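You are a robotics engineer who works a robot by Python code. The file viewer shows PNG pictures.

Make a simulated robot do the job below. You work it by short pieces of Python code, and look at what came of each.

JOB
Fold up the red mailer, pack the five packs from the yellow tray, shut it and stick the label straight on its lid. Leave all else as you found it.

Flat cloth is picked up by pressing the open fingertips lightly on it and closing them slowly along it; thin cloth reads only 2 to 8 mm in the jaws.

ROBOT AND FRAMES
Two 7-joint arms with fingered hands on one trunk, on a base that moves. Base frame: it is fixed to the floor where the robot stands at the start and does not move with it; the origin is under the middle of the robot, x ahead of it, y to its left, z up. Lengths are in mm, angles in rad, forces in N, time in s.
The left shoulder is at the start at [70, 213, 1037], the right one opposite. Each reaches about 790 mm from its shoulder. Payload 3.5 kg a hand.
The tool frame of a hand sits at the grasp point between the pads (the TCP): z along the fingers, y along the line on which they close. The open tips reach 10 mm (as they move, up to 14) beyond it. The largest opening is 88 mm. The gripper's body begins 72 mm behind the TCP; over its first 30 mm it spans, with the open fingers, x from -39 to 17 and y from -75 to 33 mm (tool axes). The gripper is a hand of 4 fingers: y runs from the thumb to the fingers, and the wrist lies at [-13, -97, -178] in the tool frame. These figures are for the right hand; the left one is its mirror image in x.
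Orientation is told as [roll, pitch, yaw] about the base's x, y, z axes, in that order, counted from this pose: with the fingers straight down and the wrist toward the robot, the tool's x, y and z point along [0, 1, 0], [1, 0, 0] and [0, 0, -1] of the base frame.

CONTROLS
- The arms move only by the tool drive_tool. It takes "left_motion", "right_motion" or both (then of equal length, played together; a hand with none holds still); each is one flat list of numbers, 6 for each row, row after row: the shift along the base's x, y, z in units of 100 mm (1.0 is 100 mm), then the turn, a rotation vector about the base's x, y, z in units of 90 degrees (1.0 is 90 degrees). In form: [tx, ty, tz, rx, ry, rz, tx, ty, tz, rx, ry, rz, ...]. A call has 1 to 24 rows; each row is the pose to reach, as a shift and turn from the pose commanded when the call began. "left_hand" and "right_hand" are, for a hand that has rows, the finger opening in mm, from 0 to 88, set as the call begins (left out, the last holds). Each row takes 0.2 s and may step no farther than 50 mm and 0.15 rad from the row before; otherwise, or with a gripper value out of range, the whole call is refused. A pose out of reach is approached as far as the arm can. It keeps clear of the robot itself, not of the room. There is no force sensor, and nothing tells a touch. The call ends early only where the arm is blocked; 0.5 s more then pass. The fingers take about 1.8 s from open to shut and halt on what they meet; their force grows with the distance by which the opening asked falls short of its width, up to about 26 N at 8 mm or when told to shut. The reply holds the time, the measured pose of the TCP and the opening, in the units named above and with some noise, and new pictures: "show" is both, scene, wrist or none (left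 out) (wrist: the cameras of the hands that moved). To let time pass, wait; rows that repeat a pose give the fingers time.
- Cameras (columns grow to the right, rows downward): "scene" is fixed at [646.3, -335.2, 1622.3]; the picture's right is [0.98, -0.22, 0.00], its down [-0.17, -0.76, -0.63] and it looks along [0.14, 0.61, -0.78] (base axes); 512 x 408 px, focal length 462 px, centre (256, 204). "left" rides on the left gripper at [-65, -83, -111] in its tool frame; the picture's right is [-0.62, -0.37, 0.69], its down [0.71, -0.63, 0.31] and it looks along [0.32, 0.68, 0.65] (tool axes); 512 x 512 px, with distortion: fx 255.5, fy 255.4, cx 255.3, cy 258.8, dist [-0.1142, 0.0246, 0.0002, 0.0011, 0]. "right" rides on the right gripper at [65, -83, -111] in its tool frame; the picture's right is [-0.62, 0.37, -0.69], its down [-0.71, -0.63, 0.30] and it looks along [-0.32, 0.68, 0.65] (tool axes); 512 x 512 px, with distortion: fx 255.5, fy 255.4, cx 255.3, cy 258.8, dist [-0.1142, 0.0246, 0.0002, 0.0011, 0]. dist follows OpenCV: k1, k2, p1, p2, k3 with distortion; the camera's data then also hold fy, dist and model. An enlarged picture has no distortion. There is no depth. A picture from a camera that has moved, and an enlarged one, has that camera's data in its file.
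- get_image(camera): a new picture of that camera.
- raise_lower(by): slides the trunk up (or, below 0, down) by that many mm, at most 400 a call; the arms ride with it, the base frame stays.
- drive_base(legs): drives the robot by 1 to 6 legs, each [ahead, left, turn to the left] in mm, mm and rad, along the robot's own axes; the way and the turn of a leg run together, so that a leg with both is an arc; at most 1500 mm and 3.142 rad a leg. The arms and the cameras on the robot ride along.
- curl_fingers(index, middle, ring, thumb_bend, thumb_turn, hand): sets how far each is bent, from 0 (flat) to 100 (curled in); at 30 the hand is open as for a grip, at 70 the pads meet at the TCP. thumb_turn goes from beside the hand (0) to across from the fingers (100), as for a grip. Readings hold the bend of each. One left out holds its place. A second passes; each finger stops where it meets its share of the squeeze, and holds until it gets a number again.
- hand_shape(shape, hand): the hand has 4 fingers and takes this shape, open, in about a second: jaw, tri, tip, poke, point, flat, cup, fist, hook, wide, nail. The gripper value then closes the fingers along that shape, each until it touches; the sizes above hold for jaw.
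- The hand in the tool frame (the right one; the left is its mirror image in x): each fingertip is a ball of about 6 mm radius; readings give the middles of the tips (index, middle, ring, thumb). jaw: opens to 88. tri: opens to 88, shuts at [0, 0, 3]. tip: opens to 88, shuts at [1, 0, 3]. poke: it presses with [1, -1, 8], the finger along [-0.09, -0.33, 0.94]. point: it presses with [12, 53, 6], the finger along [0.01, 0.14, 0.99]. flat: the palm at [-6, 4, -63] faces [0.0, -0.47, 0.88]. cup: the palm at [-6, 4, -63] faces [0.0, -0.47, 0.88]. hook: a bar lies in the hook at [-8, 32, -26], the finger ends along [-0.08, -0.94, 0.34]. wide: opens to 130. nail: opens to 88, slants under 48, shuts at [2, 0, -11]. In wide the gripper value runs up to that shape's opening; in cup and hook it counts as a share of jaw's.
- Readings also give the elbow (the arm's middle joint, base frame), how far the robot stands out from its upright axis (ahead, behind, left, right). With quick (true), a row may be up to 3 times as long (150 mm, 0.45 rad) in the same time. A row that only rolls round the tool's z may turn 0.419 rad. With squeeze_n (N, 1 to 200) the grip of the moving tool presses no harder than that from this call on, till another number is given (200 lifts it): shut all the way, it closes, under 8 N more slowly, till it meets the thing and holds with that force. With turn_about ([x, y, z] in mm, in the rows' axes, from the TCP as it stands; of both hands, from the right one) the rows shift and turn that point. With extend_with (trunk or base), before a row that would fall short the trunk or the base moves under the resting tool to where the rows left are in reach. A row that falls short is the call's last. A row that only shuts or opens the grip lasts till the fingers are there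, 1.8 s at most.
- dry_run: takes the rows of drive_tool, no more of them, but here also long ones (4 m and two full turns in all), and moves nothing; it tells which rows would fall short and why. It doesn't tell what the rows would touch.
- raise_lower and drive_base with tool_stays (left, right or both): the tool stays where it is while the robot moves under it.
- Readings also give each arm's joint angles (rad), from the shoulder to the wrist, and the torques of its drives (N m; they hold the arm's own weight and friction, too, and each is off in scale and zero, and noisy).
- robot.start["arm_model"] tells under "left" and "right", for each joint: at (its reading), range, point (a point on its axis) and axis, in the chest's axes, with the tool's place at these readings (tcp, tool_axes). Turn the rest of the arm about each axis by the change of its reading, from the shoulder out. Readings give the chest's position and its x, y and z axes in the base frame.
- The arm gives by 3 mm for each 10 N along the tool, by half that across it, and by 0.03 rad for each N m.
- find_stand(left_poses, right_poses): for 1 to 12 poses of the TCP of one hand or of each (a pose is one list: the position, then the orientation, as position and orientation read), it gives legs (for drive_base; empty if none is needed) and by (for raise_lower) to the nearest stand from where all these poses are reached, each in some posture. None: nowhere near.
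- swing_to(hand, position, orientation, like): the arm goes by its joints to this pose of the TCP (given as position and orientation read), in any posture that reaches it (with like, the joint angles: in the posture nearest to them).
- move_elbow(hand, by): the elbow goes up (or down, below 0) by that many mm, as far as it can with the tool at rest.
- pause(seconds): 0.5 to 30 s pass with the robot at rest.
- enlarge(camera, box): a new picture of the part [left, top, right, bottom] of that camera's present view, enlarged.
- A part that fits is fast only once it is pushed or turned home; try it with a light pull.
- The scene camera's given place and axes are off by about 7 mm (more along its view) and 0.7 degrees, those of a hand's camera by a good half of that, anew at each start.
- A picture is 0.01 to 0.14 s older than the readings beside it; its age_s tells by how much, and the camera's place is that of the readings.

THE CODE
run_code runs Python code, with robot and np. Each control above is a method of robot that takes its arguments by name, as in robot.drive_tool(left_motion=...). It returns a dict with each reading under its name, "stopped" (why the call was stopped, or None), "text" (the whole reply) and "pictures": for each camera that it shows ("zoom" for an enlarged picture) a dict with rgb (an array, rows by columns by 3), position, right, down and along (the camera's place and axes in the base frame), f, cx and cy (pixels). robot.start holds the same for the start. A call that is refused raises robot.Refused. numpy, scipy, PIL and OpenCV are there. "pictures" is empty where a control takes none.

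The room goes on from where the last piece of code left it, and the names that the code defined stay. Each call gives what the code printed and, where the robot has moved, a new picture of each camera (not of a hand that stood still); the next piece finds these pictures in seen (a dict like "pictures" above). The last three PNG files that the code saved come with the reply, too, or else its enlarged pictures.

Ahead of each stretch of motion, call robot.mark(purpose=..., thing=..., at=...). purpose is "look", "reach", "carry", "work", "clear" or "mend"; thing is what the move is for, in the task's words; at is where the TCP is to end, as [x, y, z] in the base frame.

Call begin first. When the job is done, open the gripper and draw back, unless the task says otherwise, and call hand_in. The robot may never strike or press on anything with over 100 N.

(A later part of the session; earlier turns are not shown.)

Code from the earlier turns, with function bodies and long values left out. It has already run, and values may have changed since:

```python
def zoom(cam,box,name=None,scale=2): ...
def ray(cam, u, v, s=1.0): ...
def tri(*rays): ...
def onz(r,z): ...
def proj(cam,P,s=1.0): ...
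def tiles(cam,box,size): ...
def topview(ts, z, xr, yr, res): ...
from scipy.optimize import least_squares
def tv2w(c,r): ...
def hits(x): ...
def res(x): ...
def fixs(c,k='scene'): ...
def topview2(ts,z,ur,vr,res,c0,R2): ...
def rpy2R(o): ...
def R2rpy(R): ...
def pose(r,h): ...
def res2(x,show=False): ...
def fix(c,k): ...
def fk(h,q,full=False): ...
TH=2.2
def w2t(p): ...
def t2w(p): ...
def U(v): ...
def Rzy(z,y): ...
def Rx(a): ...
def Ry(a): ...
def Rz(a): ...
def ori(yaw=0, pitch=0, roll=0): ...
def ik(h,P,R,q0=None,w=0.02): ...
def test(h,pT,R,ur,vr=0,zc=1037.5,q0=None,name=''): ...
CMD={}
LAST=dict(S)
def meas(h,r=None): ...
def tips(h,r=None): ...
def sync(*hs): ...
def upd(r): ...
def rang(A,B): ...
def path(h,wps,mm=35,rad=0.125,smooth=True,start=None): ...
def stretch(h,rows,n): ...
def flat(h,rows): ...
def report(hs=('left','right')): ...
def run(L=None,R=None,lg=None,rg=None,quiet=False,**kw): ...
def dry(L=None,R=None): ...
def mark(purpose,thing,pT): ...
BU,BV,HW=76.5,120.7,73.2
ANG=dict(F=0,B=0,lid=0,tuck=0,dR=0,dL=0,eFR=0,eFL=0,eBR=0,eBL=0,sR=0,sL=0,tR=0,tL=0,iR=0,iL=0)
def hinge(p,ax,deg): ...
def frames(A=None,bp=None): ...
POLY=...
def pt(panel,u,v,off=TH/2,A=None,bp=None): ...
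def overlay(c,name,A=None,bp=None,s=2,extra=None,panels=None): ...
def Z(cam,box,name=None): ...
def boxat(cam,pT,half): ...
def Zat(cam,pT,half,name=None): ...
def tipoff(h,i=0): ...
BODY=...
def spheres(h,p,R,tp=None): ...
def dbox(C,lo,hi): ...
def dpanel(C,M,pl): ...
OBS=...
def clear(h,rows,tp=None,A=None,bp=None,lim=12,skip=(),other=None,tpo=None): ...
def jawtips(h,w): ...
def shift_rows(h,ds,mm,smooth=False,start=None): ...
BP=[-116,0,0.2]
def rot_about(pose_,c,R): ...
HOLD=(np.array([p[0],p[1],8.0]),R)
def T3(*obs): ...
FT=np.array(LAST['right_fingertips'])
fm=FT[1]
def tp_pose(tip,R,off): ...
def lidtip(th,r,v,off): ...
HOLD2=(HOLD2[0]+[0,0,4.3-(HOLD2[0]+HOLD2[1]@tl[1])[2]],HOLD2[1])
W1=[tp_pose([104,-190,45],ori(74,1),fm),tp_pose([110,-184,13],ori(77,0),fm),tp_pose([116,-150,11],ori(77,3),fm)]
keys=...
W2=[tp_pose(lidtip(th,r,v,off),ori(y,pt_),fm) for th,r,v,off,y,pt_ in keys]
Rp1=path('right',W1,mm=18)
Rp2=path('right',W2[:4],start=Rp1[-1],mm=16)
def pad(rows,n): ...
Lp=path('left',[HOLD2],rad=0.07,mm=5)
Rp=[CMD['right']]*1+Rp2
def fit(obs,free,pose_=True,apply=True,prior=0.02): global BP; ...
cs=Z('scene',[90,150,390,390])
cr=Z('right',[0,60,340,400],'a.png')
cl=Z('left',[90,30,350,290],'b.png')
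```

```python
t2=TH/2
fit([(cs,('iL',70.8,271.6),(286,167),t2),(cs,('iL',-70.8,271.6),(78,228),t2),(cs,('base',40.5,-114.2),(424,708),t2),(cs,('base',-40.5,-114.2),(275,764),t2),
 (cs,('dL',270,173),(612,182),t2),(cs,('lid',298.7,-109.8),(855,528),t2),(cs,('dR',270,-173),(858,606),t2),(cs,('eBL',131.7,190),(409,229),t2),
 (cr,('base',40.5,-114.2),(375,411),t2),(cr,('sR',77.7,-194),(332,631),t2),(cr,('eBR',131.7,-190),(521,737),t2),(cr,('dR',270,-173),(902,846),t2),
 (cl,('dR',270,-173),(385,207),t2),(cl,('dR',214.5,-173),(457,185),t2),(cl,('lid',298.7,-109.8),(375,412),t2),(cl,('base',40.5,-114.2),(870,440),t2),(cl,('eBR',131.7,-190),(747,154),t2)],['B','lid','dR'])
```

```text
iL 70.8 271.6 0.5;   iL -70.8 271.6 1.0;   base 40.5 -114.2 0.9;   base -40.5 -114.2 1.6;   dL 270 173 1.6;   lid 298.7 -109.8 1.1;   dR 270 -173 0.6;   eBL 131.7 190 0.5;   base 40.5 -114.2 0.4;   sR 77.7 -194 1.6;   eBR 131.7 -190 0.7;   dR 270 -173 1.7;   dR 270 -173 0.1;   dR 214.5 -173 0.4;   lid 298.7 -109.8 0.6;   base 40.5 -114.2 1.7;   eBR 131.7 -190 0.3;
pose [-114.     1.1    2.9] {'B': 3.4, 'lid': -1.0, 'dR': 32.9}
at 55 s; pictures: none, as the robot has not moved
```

```python
TILT=rot_about(HOLD,[-157,0,0],Ry(-15));TILT=(TILT[0]+[0,0,-0.5],TILT[1])
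Lp=path('left',[HOLD,TILT],rad=0.06,mm=5,smooth=False)
W1=[tp_pose([95,-175,125],ori(80,12),fm),tp_pose([112,-180,85],ori(78,8),fm)]
Rp1=path('right',W1,mm=25)
clear('right',Rp1,lim=15,A=dict(B=14));dry(L=pad([CMD['left']]*1+Lp,7),R=pad(Rp1,7))
mark('mend','red mailer',Rp1[-1][0])
n=max(len(Lp)+1,len(Rp1))
run(L=pad([CMD['left']]+Lp,n),R=pad(Rp1,n))
cs=Z('scene',[90,150,390,390],'a.png');cr=Zat('right',[100,-120,50],110,'b.png')
```

```text
right 5 rows; near: {}
7 rows: every row is in reach
left fingertips at the last pose, as now bent (base frame): [[605.0, 74.0, 801.0], [609.0, 87.0, 803.0], [611.0, 101.0, 806.0], [511.0, 94.0, 782.0]]
right fingertips at the last pose, as now bent (base frame): [[807.0, -82.0, 871.0], [827.0, -76.0, 868.0], [844.0, -85.0, 871.0], [776.0, -132.0, 877.0]]
left p [-135.5   11.    13.7] err [ 0.6 -0.9  0.3] aerr 4.6 w 87.1 q [1.82, -0.41, 0.75, 2.24, 1.41, 0.89, 1.0]
   tips [[-90.3, -6.5, 18.8], [-85.1, 7.0, 19.3], [-81.4, 19.7, 22.0], [-182.9, 24.0, 4.1]] bend [31.0, 30.0, 29.0, 30.0, 97.0]
right p [  86.4 -261.4   58.5] err [1.1 0.6 0.5] aerr 0.2 w 43.4 q [1.67, 0.5, 0.11, 0.76, -1.02, -0.84, -1.02]
   tips [[92.4, -183.7, 89.7], [113.2, -179.6, 85.8], [128.7, -190.8, 90.5], [56.7, -229.5, 95.8]] bend [0.0, 0.0, 0.0, 100.0, 27.0]
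at 58 s; pictures: scene, right, left, a.png, b.png
```

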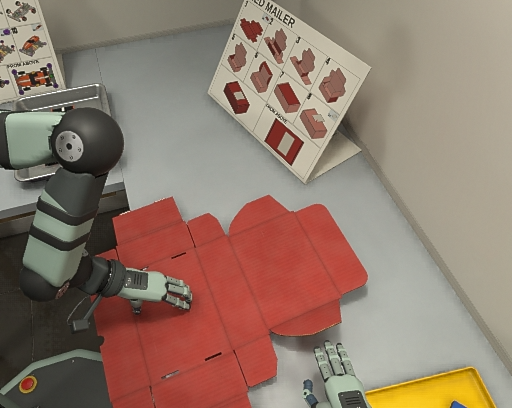

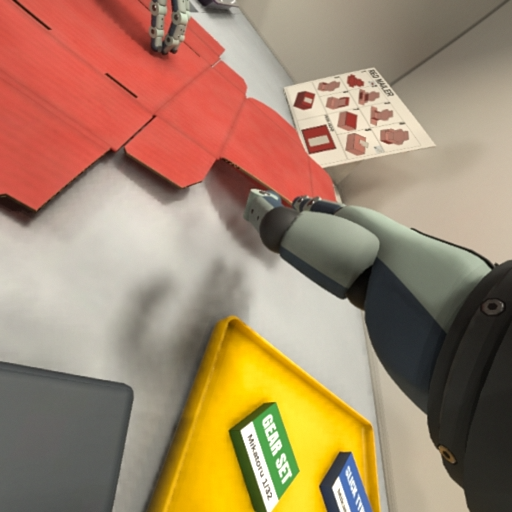

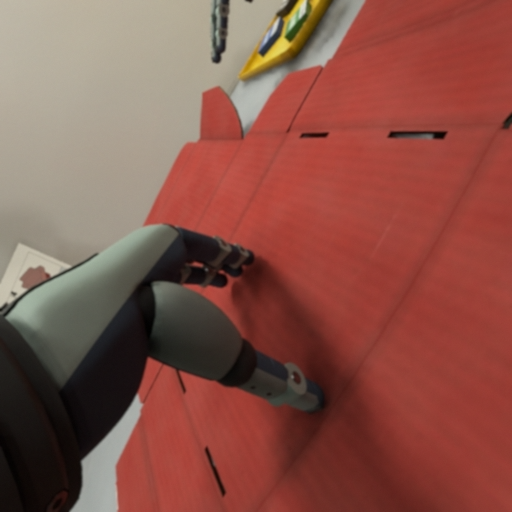

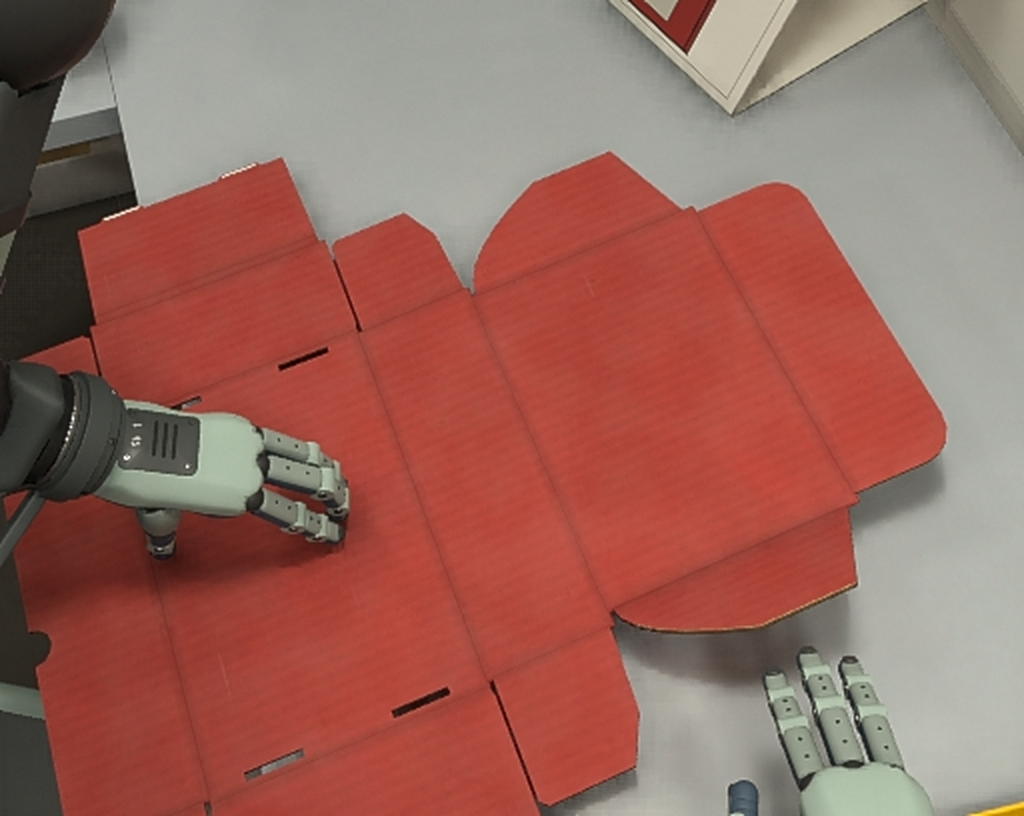

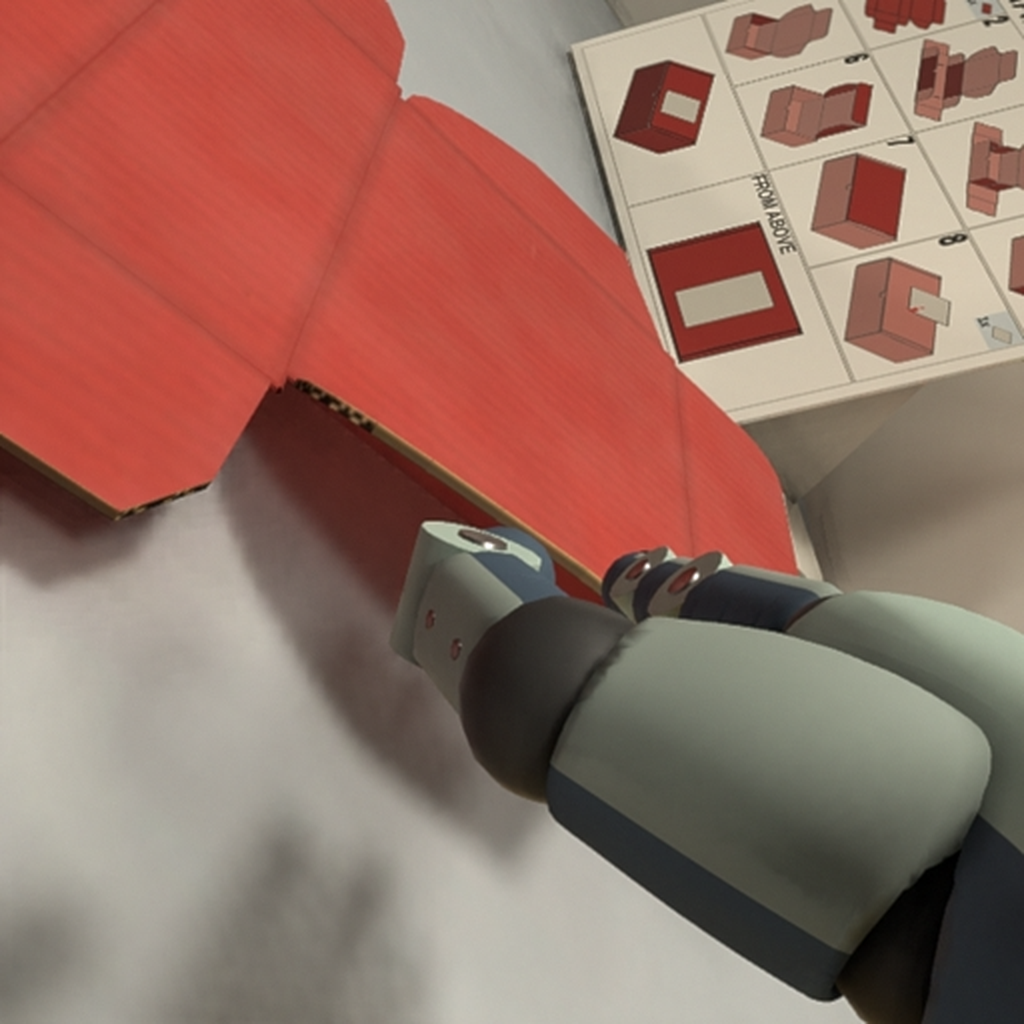

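```python
print(T3((cs,(612,611)),(cr,(290,380))),T3((cs,(636,768)),(cr,(118,516))))
fit([(cs,('dL',270,173),(610,152),t2),(cs,('lid',298.7,-109.8),(858,497),t2),(cs,('dR',270,-173),(856,584),t2),(cs,('lid',152,-109),(612,611),t2),(cr,('lid',152,-109),(290,380),t2)],['B','lid','dR'],pose_=False,apply=False)
Aup=dict(B=19,lid=-11,dR=33)
print(pt('lid',230,-109,A=Aup),pt('lid',152,-109,A=Aup),pt('dR',230,-173,A=Aup))
overlay(cs,'a.png',A=Aup,panels=['lid','dR','dL','tuck'])
W1=[tp_pose([118,-165,52],ori(78,8),fm),tp_pose([122,-125,27],ori(78,10),fm),tp_pose([124,-72,17],ori(78,15),fm)]
Rp1=path('right',W1,mm=18)
clear('right',Rp1,A=Aup,lim=20);dry(R=Rp1)
```

```text
(array([  41.9, -100.7,   27.1]), [0.7, 0.7]) (array([  25.9, -182. ,   24.6]), [0.8, 0.8])
   dL 270 173 1.8;   lid 298.7 -109.8 3.4;   dR 270 -173 2.4;   lid 152 -109 2.0;   lid 152 -109 3.6;
pose [-114.     1.1    2.9] {'B': 17.9, 'lid': -7.9, 'dR': 33.2}
[116.3 -96.3  37.2] [  39.2 -100.2   26.3] [ 114.2 -149.5   71.5]
right 9 rows; near: {'dR': (-4.1, 'i0.6', 8), 'printer': (17.5, 'cam', 3), 'tray': (11.9, 'tbase', 5), 'table': (11.0, 'm1', 8), 'lid': (-3.9, 'i0.6', 8)}
9 rows: every row is in reach
right fingertips at the last pose, as now bent (base frame): [[807.0, 26.0, 802.0], [827.0, 33.0, 800.0], [844.0, 23.0, 802.0], [776.0, -24.0, 801.0]]
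at 58 s; pictures: scene, a.png
```

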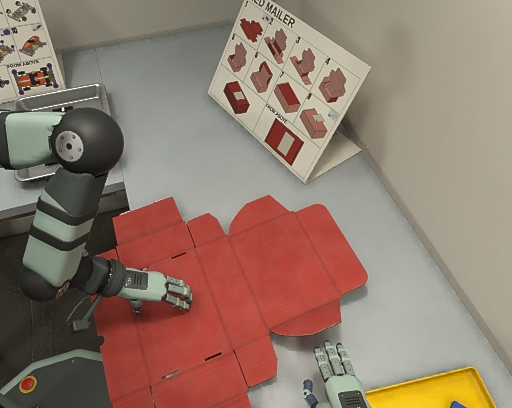

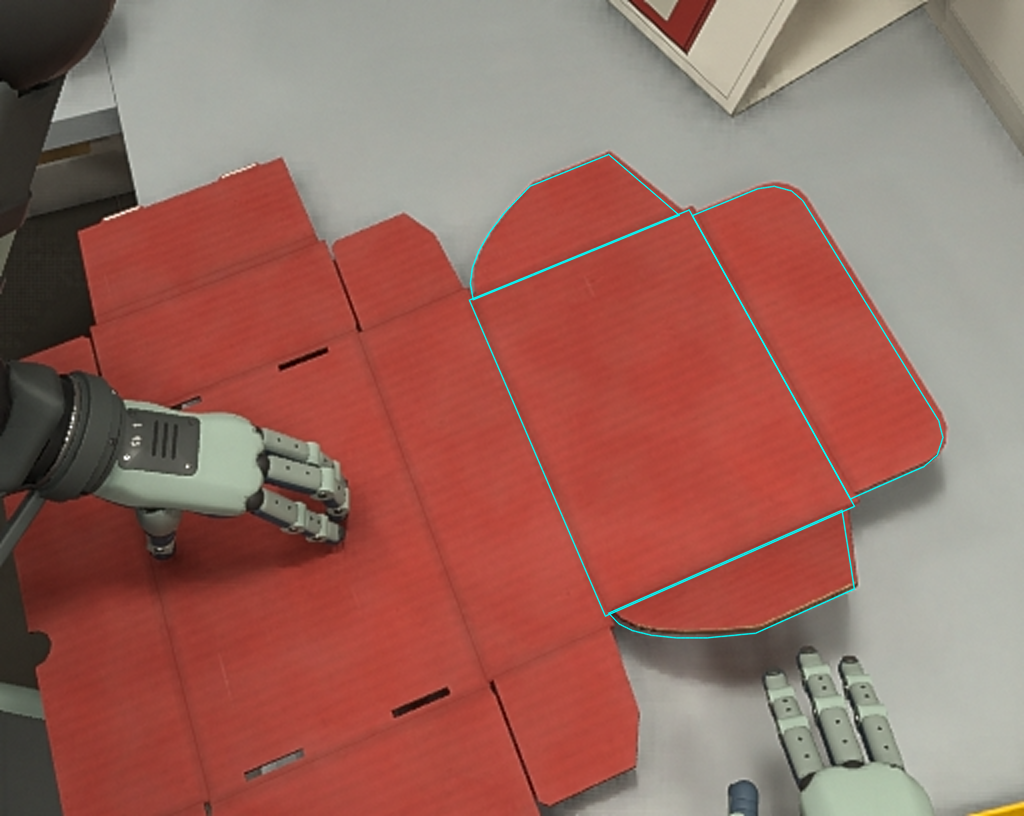

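```python
W1=[tp_pose([118,-165,52],ori(78,8),fm),tp_pose([122,-125,25],ori(79,10),fm),tp_pose([124,-66,12],ori(80,15),fm)]
Rp1=path('right',W1,mm=18)
mark('reach','red mailer',Rp1[-1][0])
run(R=Rp1)
FL=FT*[-1,1,1];FL[3]=[-41,43,-37]
RLow=ori(-50,15)
LOW=tp_pose([-106,10,5.0],RLow,FL[1])
sync('left')
Lp=path('left',[(CMD['left'][0]+[0,3,14],ori(-20,8)),(LOW[0]+[0,0,58],RLow)],mm=20)
clear('left',Lp,lim=8,skip=('base',));dry(L=Lp+[LOW])
for th in (130,140): clear('left',[LOW],tp=FL,A=dict(B=th),lim=25,skip=('base','table','F'))
```

```text
right p [ 100.4 -144.7  -25.6] err [-0.5  0.2 -0.4] aerr 0.0 w 43.3 q [1.31, 0.32, 0.5, 0.48, -0.82, -0.88, -1.16]
   tips [[102.8, -71.1, 14.5], [123.5, -65.8, 11.6], [139.3, -77.0, 15.4], [68.7, -118.4, 14.3]] bend [0.0, 0.0, 0.0, 100.0, 28.0]
left 6 rows; near: {'F': (3.7, 't1', 5)}
7 rows: every row is in reach
left fingertips at the last pose, as now bent (base frame): [[553.0, 102.0, 757.0], [564.0, 111.0, 757.0], [574.0, 121.0, 759.0], [488.0, 171.0, 733.0]]
left 1 rows; near: {'eFL': (2.7, 'tbase', 0), 'sL': (5.2, 'tbase', 0)}
left 1 rows; near: {'B': (24.4, 'r0.8', 0), 'lid': (22.1, 'back', 0), 'dL': (9.1, 'fl2', 0), 'eFL': (2.7, 'tbase', 0), 'sL': (5.2, 'tbase', 0)}
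at 60 s; pictures: scene, right
```

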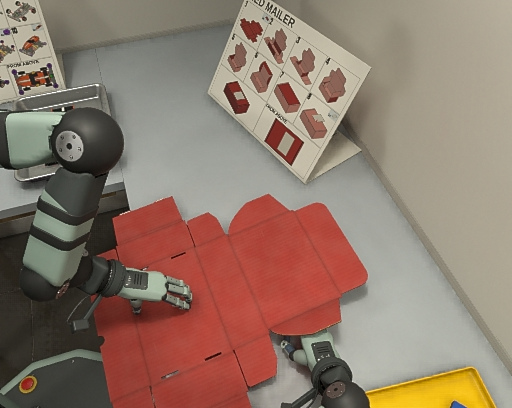

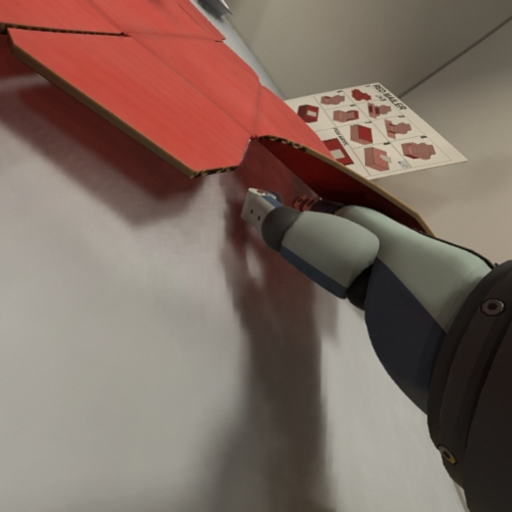

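```python
Lp=path('left',[(CMD['left'][0]+[0,3,14],ori(-20,8)),(LOW[0]+[0,0,64],RLow)],mm=20)
mark('reach','red mailer',LOW[0])
run(L=Lp,quiet=True)
r=upd(robot.hand_shape(shape='flat',hand='left'))
print(LAST['left_fingertips'])
Lp=path('left',[(LOW[0]+[0,0,12],RLow)],mm=25);Lp+=path('left',[LOW],start=Lp[-1],mm=5)
run(L=Lp);print(LAST['left_fingertips'],LAST['left_joint torques'],w2t(LAST['left_elbow']))
overlay(Z('scene',[90,150,390,390]),'a.png',A=dict(B=11,lid=0))
```

```text
[[-8.7, 77.7, -17.0], [9.0, 85.9, -13.2], [26.3, 79.1, -15.3], [-39.8, 44.4, -39.0]]
left p [-166.    67.1  -33. ] err [-0.5  0.2 -0.8] aerr 1.0 w 0.1 q [1.53, 0.52, 0.25, 2.26, -0.91, 0.65, -2.02]
   tips [[-126.8, 5.8, 7.7], [-106.0, 9.8, 7.8], [-96.7, 27.9, 9.4], [-168.7, 19.1, 19.1]] bend [0.0, 0.0, 0.0, 70.0, 0.0]
[[-9.8, 80.4, -19.5], [8.7, 90.4, -17.0], [27.5, 83.3, -20.9], [-33.5, 47.8, -40.2]] [10.18, 0.06, 2.11, 1.55, -0.51, -0.06, 0.06] [-167.5  353.2  311.5]
at 65 s; pictures: scene, left, a.png
```

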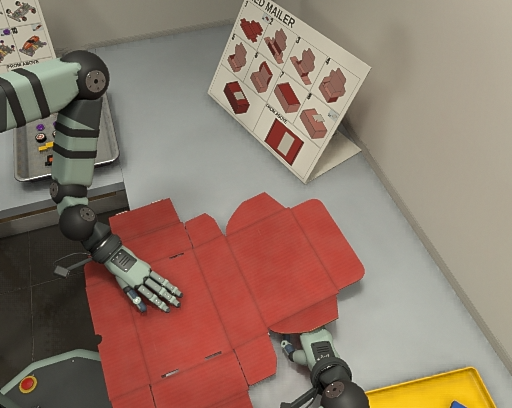

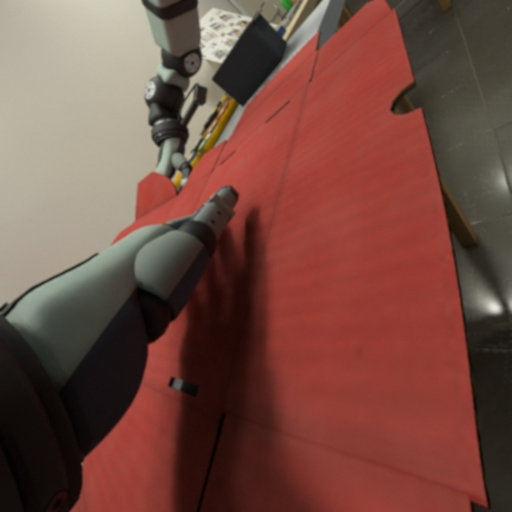

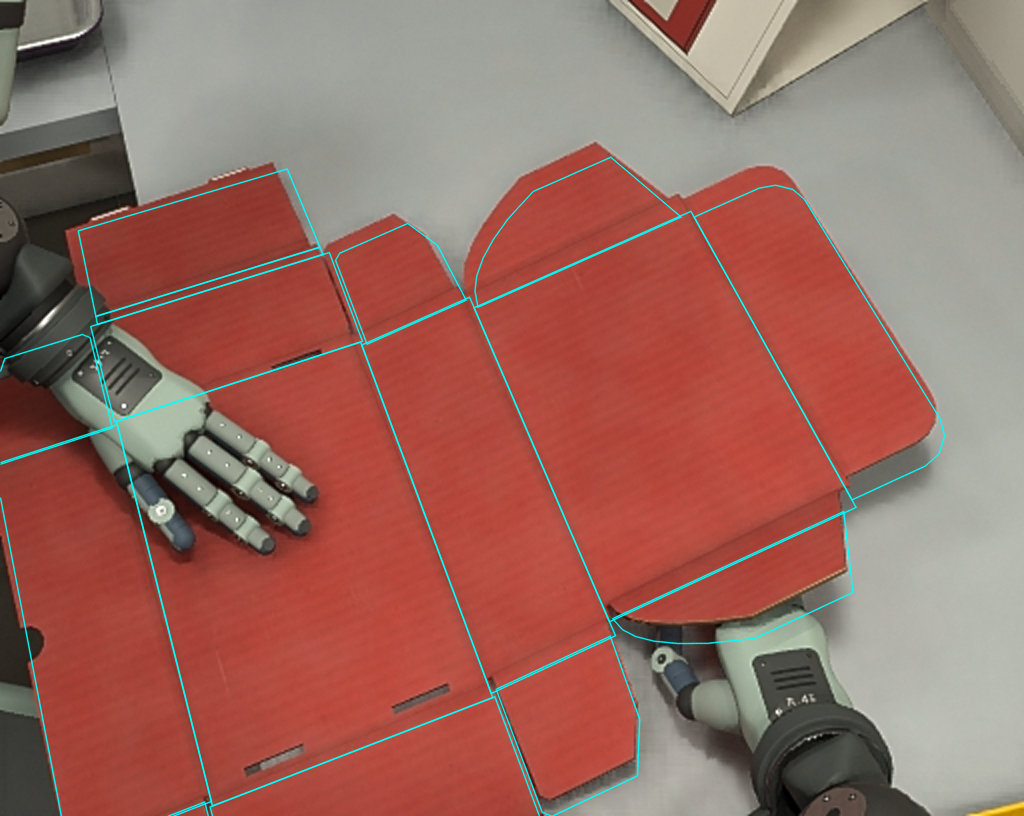

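```python
cs=Z('scene',[90,150,390,390])
fit([(cs,('iL',70.8,271.6),(273,164),t2),(cs,('iL',-70.8,271.6),(66,230),t2),(cs,('base',40.5,-114.2),(421,698),t2),(cs,('base',-40.5,-114.2),(274,759),t2),(cs,('base',40.5,114.2),(296,359),t2),
 (cs,('dL',270,173),(596,143),t2),(cs,('lid',298.7,-109.8),(848,485),t2),(cs,('dR',270,-173),(846,571),t2),(cs,('eBL',131.7,190),(394,215),t2)],['B','lid','dR'])
def B2T(p): return Rz(BP[2])@np.array(p,float)+[BP[0],BP[1],0]
def wallpt(th,r,v,off):
    a=np.radians(th);return B2T([BU+r*np.cos(a)+off*np.sin(a),v,TH/2+r*np.sin(a)-off*np.cos(a)])
def settle(h,th,r,v,R,off_i,panels,A,gap=0.0,tp=None,f=None):
    # slide along the wall normal until the hand just touches the panels
    f=f or wallpt;F=frames(A)
    for off in np.arange(70,-10,-0.5):
        ps=tp_pose(f(th,r,v,off),R,off_i);C,rr,N=spheres(h,*ps,tp)
        d=[(dpanel(C,F[k],POLY[k])-rr) for k in panels];m=min(x.min() for x in d)
        if m<=gap: 
            j=int(np.argmin([x.min() for x in d]));return ps,off,panels[j],N[d[j].argmin()]
FTr=np.array(LAST['right_fingertips'])
BODY0=BODY.copy()
def flatbody(on):
    BODY[:]=BODY0
    if on: BODY[:3]=[(9,22,-58,9),(-9,25,-56,9),(-27,21,-60,9)];BODY[5]=(32,-15,-70,16)
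flatbody(True)
keys=[(22,156,-76,84,20),(35,152,-70,88,26),(50,140,-64,95,28),(65,120,-58,105,26),(80,98,-52,115,20),(95,78,-48,120,12),(110,64,-45,120,4),(122,62,-45,115,-2),(134,62,-45,110,-8)]
W2=[]
for th,r,v,y,p_ in keys:
    A=dict(B=th,lid=0);ps,off,k,n=settle('right',th,r,v,ori(y,p_),fm,['B','lid','dR','eBR'],A);W2.append(ps)
    print(th,off,k,n,end=' ');clear('right',[ps],A=A,lim=8,other=LOW,tpo=LAST['left_fingertips']);test('right',ps[0],ps[1],-492,zc=1130)
```

```text
iL 70.8 271.6 0.4;   iL -70.8 271.6 1.2;   base 40.5 -114.2 0.6;   base -40.5 -114.2 1.0;   base 40.5 114.2 1.8;   dL 270 173 0.5;   lid 298.7 -109.8 0.9;   dR 270 -173 0.6;   eBL 131.7 190 0.4;
pose [-115.9    6.4    4.1] {'B': 12.3, 'lid': -0.6, 'dR': 31.4}
22 26.0 lid i0.6 right 1 rows; near: {'lid': (-0.3, 'i0.6', 0), 'dR': (-0.2, 'i0.6', 0)}
           e0.0 a0.0 m0.54 [1.32, 0.37, 0.79, 0.57, -0.49, -1.04, -1.5] elb [-155.7 -299.8  259.5] wr [  99.4 -281.9  125.3]
35 25.5 lid i0.6 right 1 rows; near: {'lid': (-0.4, 'i0.6', 0), 'dR': (0.6, 'i0.6', 0)}
           e0.0 a0.0 m0.57 [1.31, 0.4, 0.9, 0.6, -0.52, -1.14, -1.53] elb [-158.1 -307.6  260. ] wr [  99.5 -286.   132.7]
50 25.0 lid i0.6 right 1 rows; near: {'lid': (-0.2, 'i0.6', 0), 'dR': (0.1, 't1', 0)}
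           e0.0 a0.0 m0.65 [1.36, 0.43, 0.88, 0.69, -0.58, -1.22, -1.52] elb [-157.3 -316.5  273.4] wr [  98.4 -283.1  149.2]
65 23.5 dR t1 right 1 rows; near: {'lid': (0.1, 'i1', 0), 'dR': (-0.0, 't1', 0)}
           e0.0 a0.0 m0.69 [1.42, 0.42, 0.82, 0.74, -0.59, -1.32, -1.56] elb [-152.6 -314.4  289.1] wr [ 101.5 -269.8  165.2]
80 22.0 lid i1 right 1 rows; near: {'lid': (-0.2, 'i1', 0), 'dR': (3.8, 't1', 0)}
           e0.0 a0.0 m0.66 [1.52, 0.36, 0.66, 0.8, -0.62, -1.35, -1.6] elb [-144.1 -301.8  312.7] wr [ 103.2 -244.   183.6]
95 20.5 lid i1 right 1 rows; near: {'B': (4.6, 'i1', 0), 'lid': (-0.0, 'i1', 0), 'dR': (6.3, 't1', 0)}
           e0.0 a0.0 m0.68 [1.68, 0.28, 0.36, 0.96, -0.77, -1.2, -1.56] elb [-137.2 -285.2  353.4] wr [  88.2 -219.6  201.5]
110 18.5 B i1 right 1 rows; near: {'B': (-0.2, 'i1', 0), 'lid': (-0.2, 'i1', 0), 'dR': (6.3, 't1', 0)}
           e0.0 a0.0 m0.56 [1.86, 0.16, 0.1, 1.21, -0.79, -0.95, -1.6] elb [-137.1 -256.8  406.2] wr [  60.5 -201.5  217.3]
122 17.0 lid i1 right 1 rows; near: {'B': (-0.2, 'i1', 0), 'lid': (-0.4, 'i1', 0), 'dR': (4.5, 't1', 0)}
           e0.0 a0.0 m0.50 [2.03, 0.1, 0.02, 1.48, -0.66, -0.75, -1.67] elb [-148.4 -240.7  452.7] wr [  24.5 -195.5  232.1]
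134 14.5 lid i1 right 1 rows; near: {'B': (1.2, 'i1', 0), 'lid': (-0.5, 'i1', 0), 'dR': (5.8, 't1', 0)}
           e0.0 a0.0 m0.48 [2.14, 0.07, 0.05, 1.7, -0.46, -0.59, -1.71] elb [-162.1 -233.9  484.9] wr [ -10.5 -185.3  243. ]
at 65 s; pictures: 202_zoom.png
```

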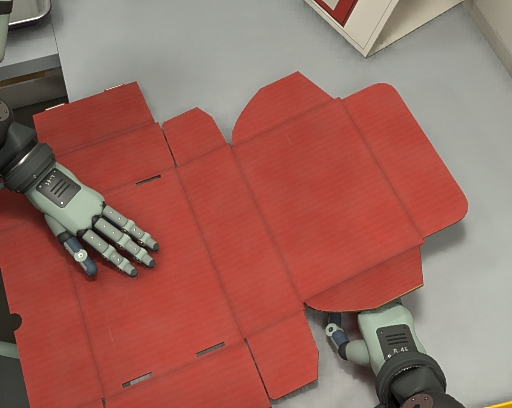

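```python
LOW=(LOW[0]+[0,0,-4],LOW[1])
Rp=path('right',W2[:5],mm=16,rad=0.09)
mark('work','red mailer',Rp[-1][0])
run(L=pad([LOW],len(Rp)+1),R=[CMD['right']]+Rp);print(LAST['left_joint torques'],LAST['right_joint torques'],LAST['left_fingertips'],LAST['right_fingertips'])
cs=Z('scene',[70,110,370,390]);overlay(cs,'a.png',A=dict(B=80,lid=0))
```

```text
left p [-165.3   66.1  -34.8] err [ 0.2 -0.7  1.4] aerr 1.5 w 0.1 q [1.5, 0.52, 0.26, 2.25, -0.94, 0.64, -2.05]
   tips [[-126.4, 4.2, 7.2], [-106.8, 10.4, 5.2], [-98.5, 28.6, 5.6], [-168.6, 18.4, 17.5]] bend [0.0, 1.0, 2.0, 70.0, 0.0]
right p [  24.9 -110.9   51.5] err [-2.7  1.   1.9] aerr 0.6 w 38.8 q [1.43, 0.33, 0.68, 0.63, -0.94, -1.42, -1.31]
   tips [[-11.5, -52.1, 98.8], [0.2, -36.6, 96.5], [19.7, -36.9, 99.4], [-9.3, -105.9, 99.3]] bend [0.0, 0.0, 0.0, 100.0, 26.0]
[9.62, 0.21, -0.12, 1.32, 0.54, 0.84, 0.07] [15.42, -0.59, 3.46, -2.29, -0.95, -0.21, 0.02] [[-10.1, 81.3, -19.7], [8.9, 88.3, -15.7], [27.0, 80.1, -18.7], [-33.5, 47.8, -40.2]] [[8.2, 80.9, -20.1], [-9.0, 88.6, -14.8], [-26.5, 81.6, -20.6], [29.0, 34.6, -38.0]]
at 68 s; pictures: scene, right, a.png
```

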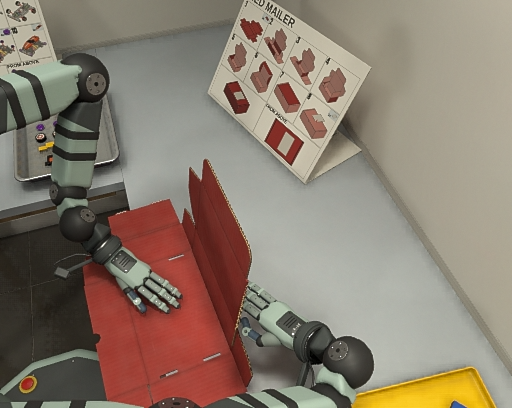

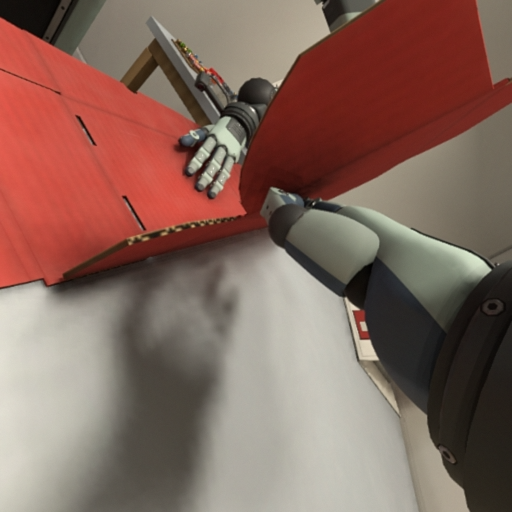

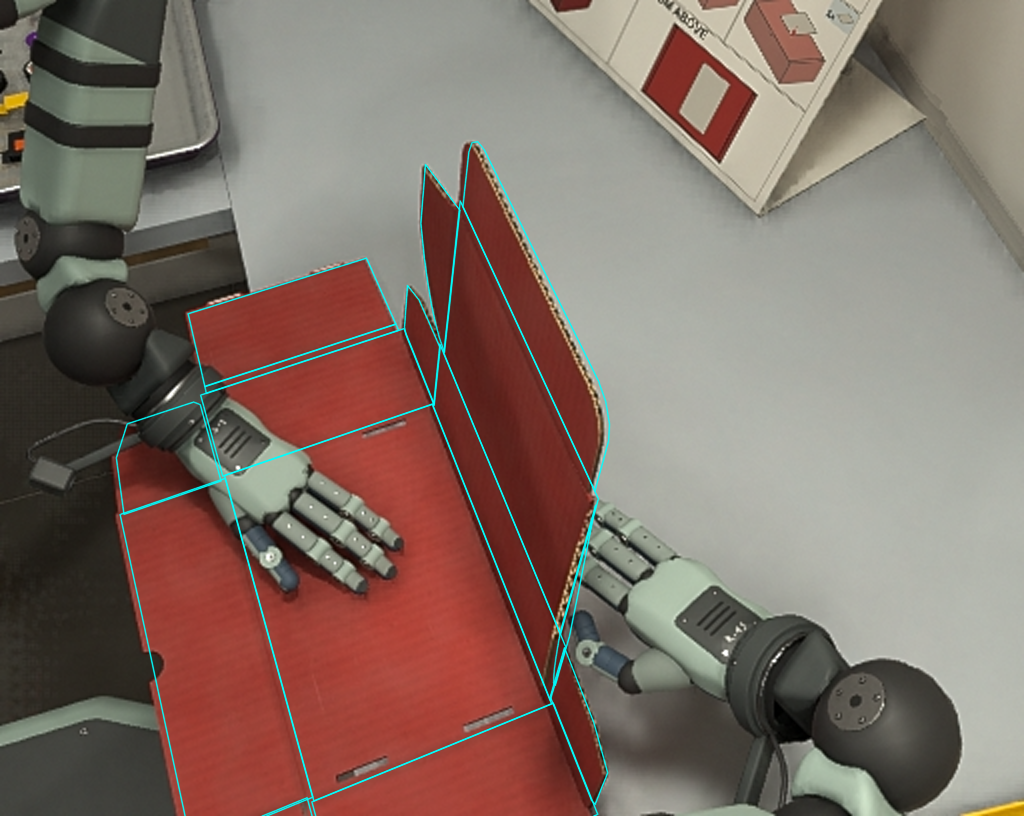

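```python
def Bpose(th,r=54,v=-45,y=None,p_=None):
    y=np.interp(th,[80,95,110,135],[115,120,122,118]) if y is None else y;p_=np.interp(th,[80,95,110,135],[20,12,4,-6]) if p_ is None else p_
    return settle('right',th,r,v,ori(y,p_),fm,['B','lid','dR','eBR'],dict(B=th,lid=0))[0]
Rp=path('right',[Bpose(92,72),Bpose(102,58),Bpose(110)],mm=12,rad=0.09)
mark('work','red mailer',Rp[-1][0])
run(R=Rp);print(LAST['right_joint torques'],LAST['right_fingertips'])
cs1=Z('scene',[70,110,370,390]);overlay(cs1,'a.png',A=dict(B=110,lid=0))
R_=CMD['right'][1]
back=[settle('right',th,54,-45,R_,fm,['B','lid','dR','eBR'],dict(B=th,lid=0))[0] for th in (95,80,68)]
clear('right',back,A=dict(B=90),lim=8)
run(R=path('right',back,mm=12))
cs=Z('scene',[70,110,370,390]);overlay(cs,'b.png',A=dict(B=90,lid=0))
```

```text
right p [  -3.  -110.3   40.1] err [-1.8  1.8  3.7] aerr 0.8 w 45.9 q [1.74, 0.08, -0.08, 0.99, -1.17, -0.89, -1.32]
   tips [[-52.8, -45.7, 69.8], [-41.1, -31.5, 62.2], [-22.3, -28.6, 67.4], [-47.3, -105.9, 77.1]] bend [0.0, 0.0, 0.0, 97.0, 26.0]
[13.87, 0.52, 0.3, -3.29, -0.49, -0.56, -0.08] [[8.4, 83.3, -22.9], [-9.0, 88.6, -14.8], [-26.5, 81.6, -20.6], [35.4, 30.0, -34.6]]
right 3 rows; near: {'B': (-5.5, 'i1', 0), 'lid': (-0.2, 'i0.8', 0), 'dR': (2.3, 't1', 0), 'eBR': (-4.1, 't1', 0)}
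right p [  44.5 -107.9   28.7] err [0.8 0.9 7.1] aerr 2.0 w 48.4 q [1.47, 0.17, 0.44, 0.52, -0.87, -1.38, -1.42]
   tips [[-7.8, -42.3, 68.0], [5.9, -29.9, 52.7], [24.8, -26.9, 57.7], [-0.8, -104.7, 66.3]] bend [0.0, 0.0, 0.0, 94.0, 27.0]
at 71 s; pictures: scene, right, a.png, b.png
```

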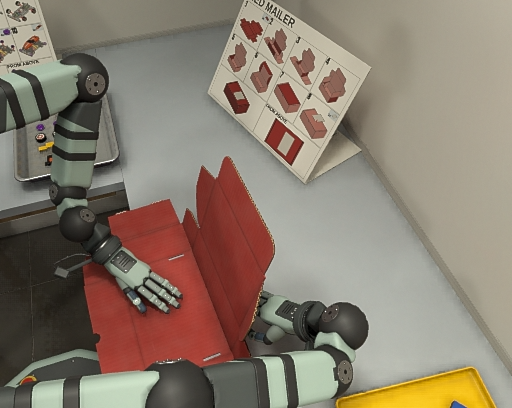

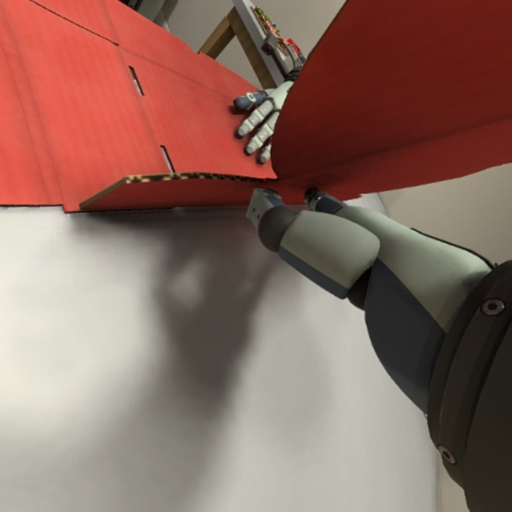

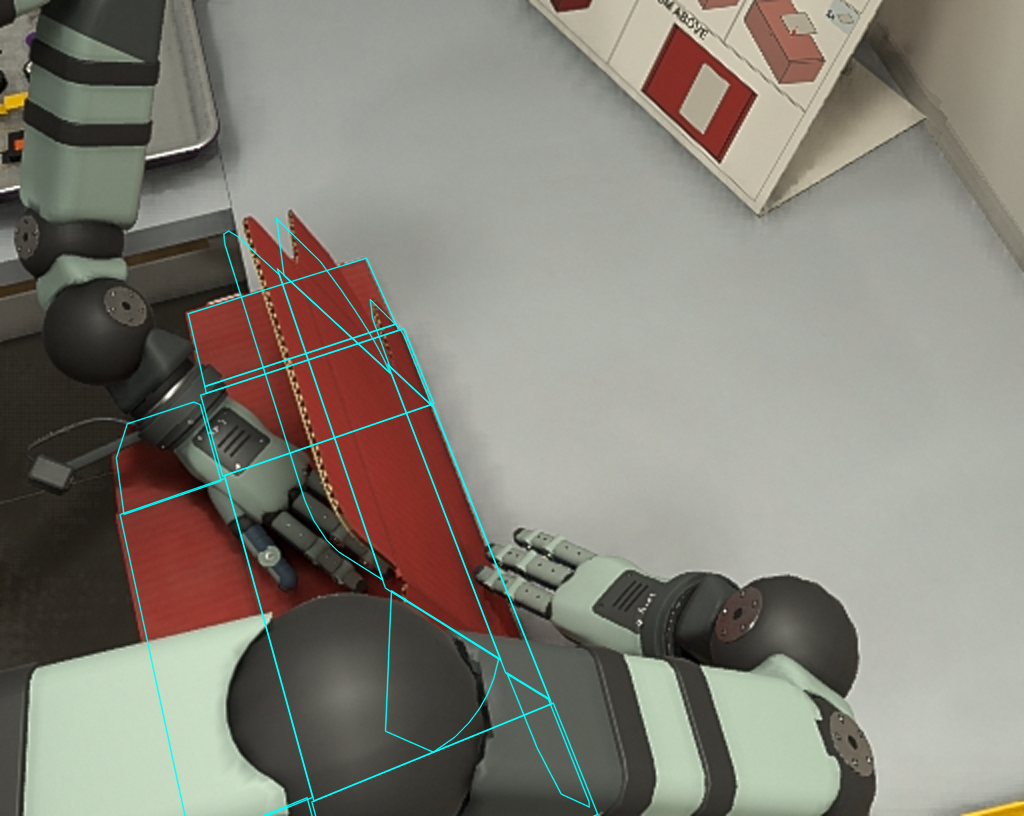

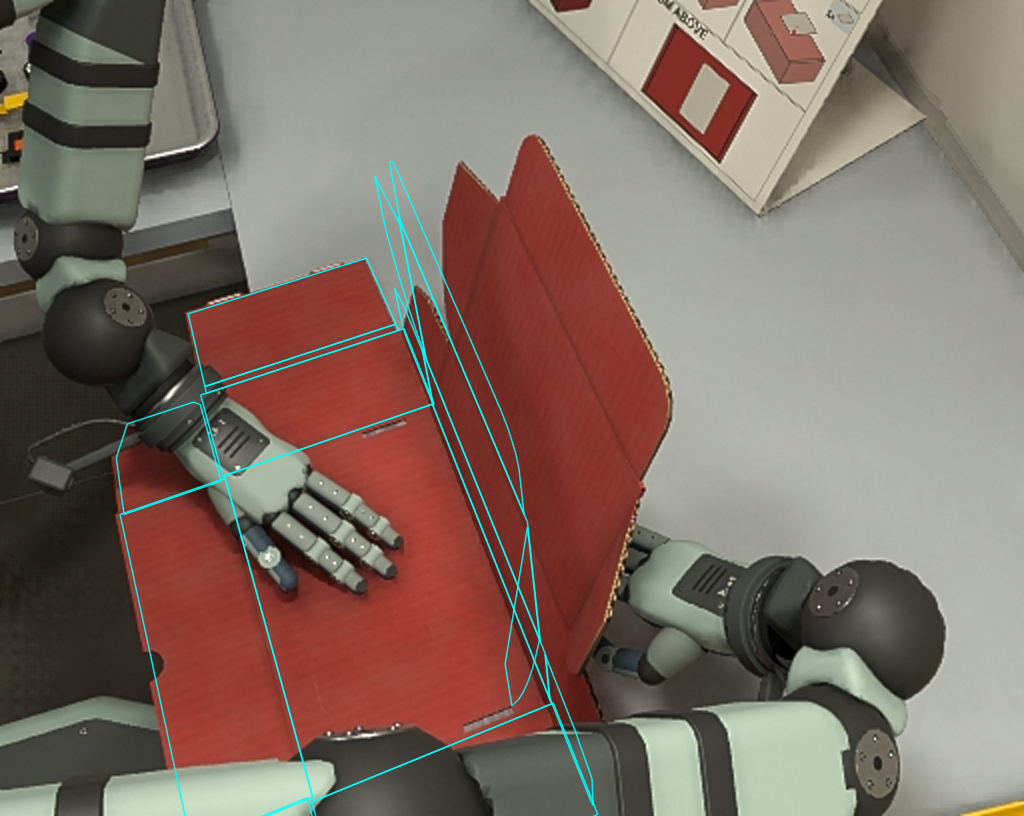

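```python
fit([(cs1,('dL',270,173),(290,211)),(cs1,('eBL',131.7,190),(376,303))],['B'],pose_=False,apply=False)
fit([(cs,('dL',270,173),(461,163)),(cs,('eBL',131.7,190),(415,287)),(cs,('lid',298.7,-109.8),(642,487)),(cs,('lid',298.7,109.8),(502,198))],['B','lid'],pose_=False)
print(LAST['right_fingertips'],LAST['right_joint torques'])
clear('right',[meas('right')],lim=15)
Zat('right',tips('right')[0],43,'a.png');
```

```text
dL 270 173 0.4;   eBL 131.7 190 4.7;
pose [-115.9    6.4    4.1] {'B': 107.4}
   dL 270 173 2.5;   eBL 131.7 190 2.5;   lid 298.7 -109.8 1.3;   lid 298.7 109.8 1.9;
pose [-115.9    6.4    4.1] {'B': 73.8, 'lid': -1.1}
[[9.3, 87.1, -30.3], [-9.0, 88.6, -14.8], [-26.5, 81.6, -20.6], [36.6, 30.7, -34.5]] [11.21, -2.58, 0.71, -0.86, -0.55, -0.09, -0.05]
right 1 rows; near: {'B': (0.9, 'i1', 0), 'lid': (1.0, 'i1', 0), 'dR': (8.3, 't1', 0), 'eBR': (3.9, 't1', 0)}
at 71 s; pictures: a.png
```

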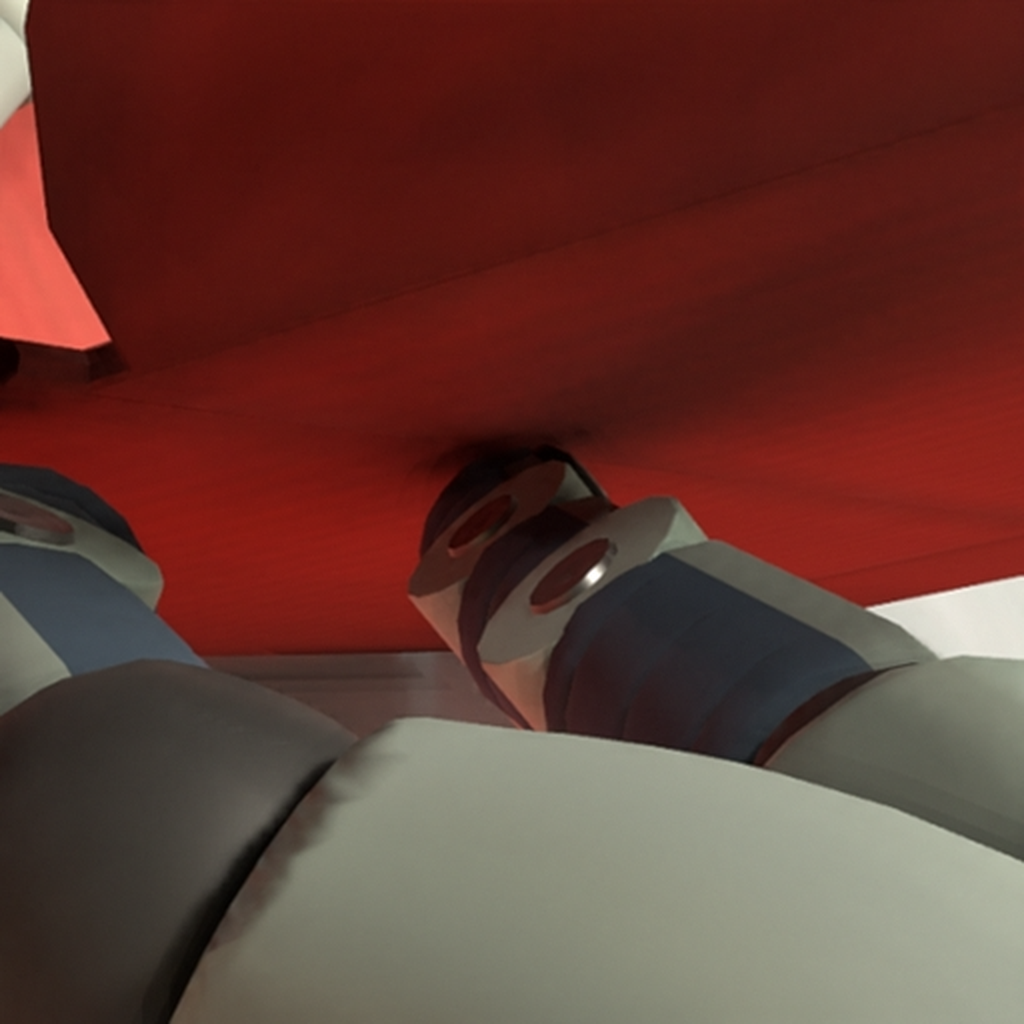

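```python
p,R=CMD['right']
Rp=path('right',[(p+[4,0,18],R),(p+[10,-3,26],R),(p+[24,-8,26],R)],mm=8)
mark('mend','red mailer',Rp[-1][0])
run(R=Rp);print(LAST['right_fingertips'],LAST['right_joint torques'])
cs=Z('scene',[70,110,370,390]);overlay(cs,'a.png');Zat('right',tips('right')[0],70,'b.png');
```

```text
right p [  68.3 -115.8   47.4] err [ 0.6  1.  -0.2] aerr 0.3 w 43.8 q [1.46, 0.14, 0.55, 0.38, -0.66, -1.52, -1.56]
   tips [[17.7, -54.0, 72.7], [29.6, -37.1, 68.6], [48.3, -34.1, 73.8], [24.9, -111.8, 79.7]] bend [0.0, 0.0, 0.0, 99.0, 29.0]
[[10.0, 80.9, -19.4], [-9.0, 88.6, -14.8], [-26.5, 81.6, -20.6], [34.7, 28.8, -30.2]] [16.39, 0.69, 2.16, -3.84, -0.68, -0.1, 0.05]
at 73 s; pictures: scene, right, a.png, b.png
```

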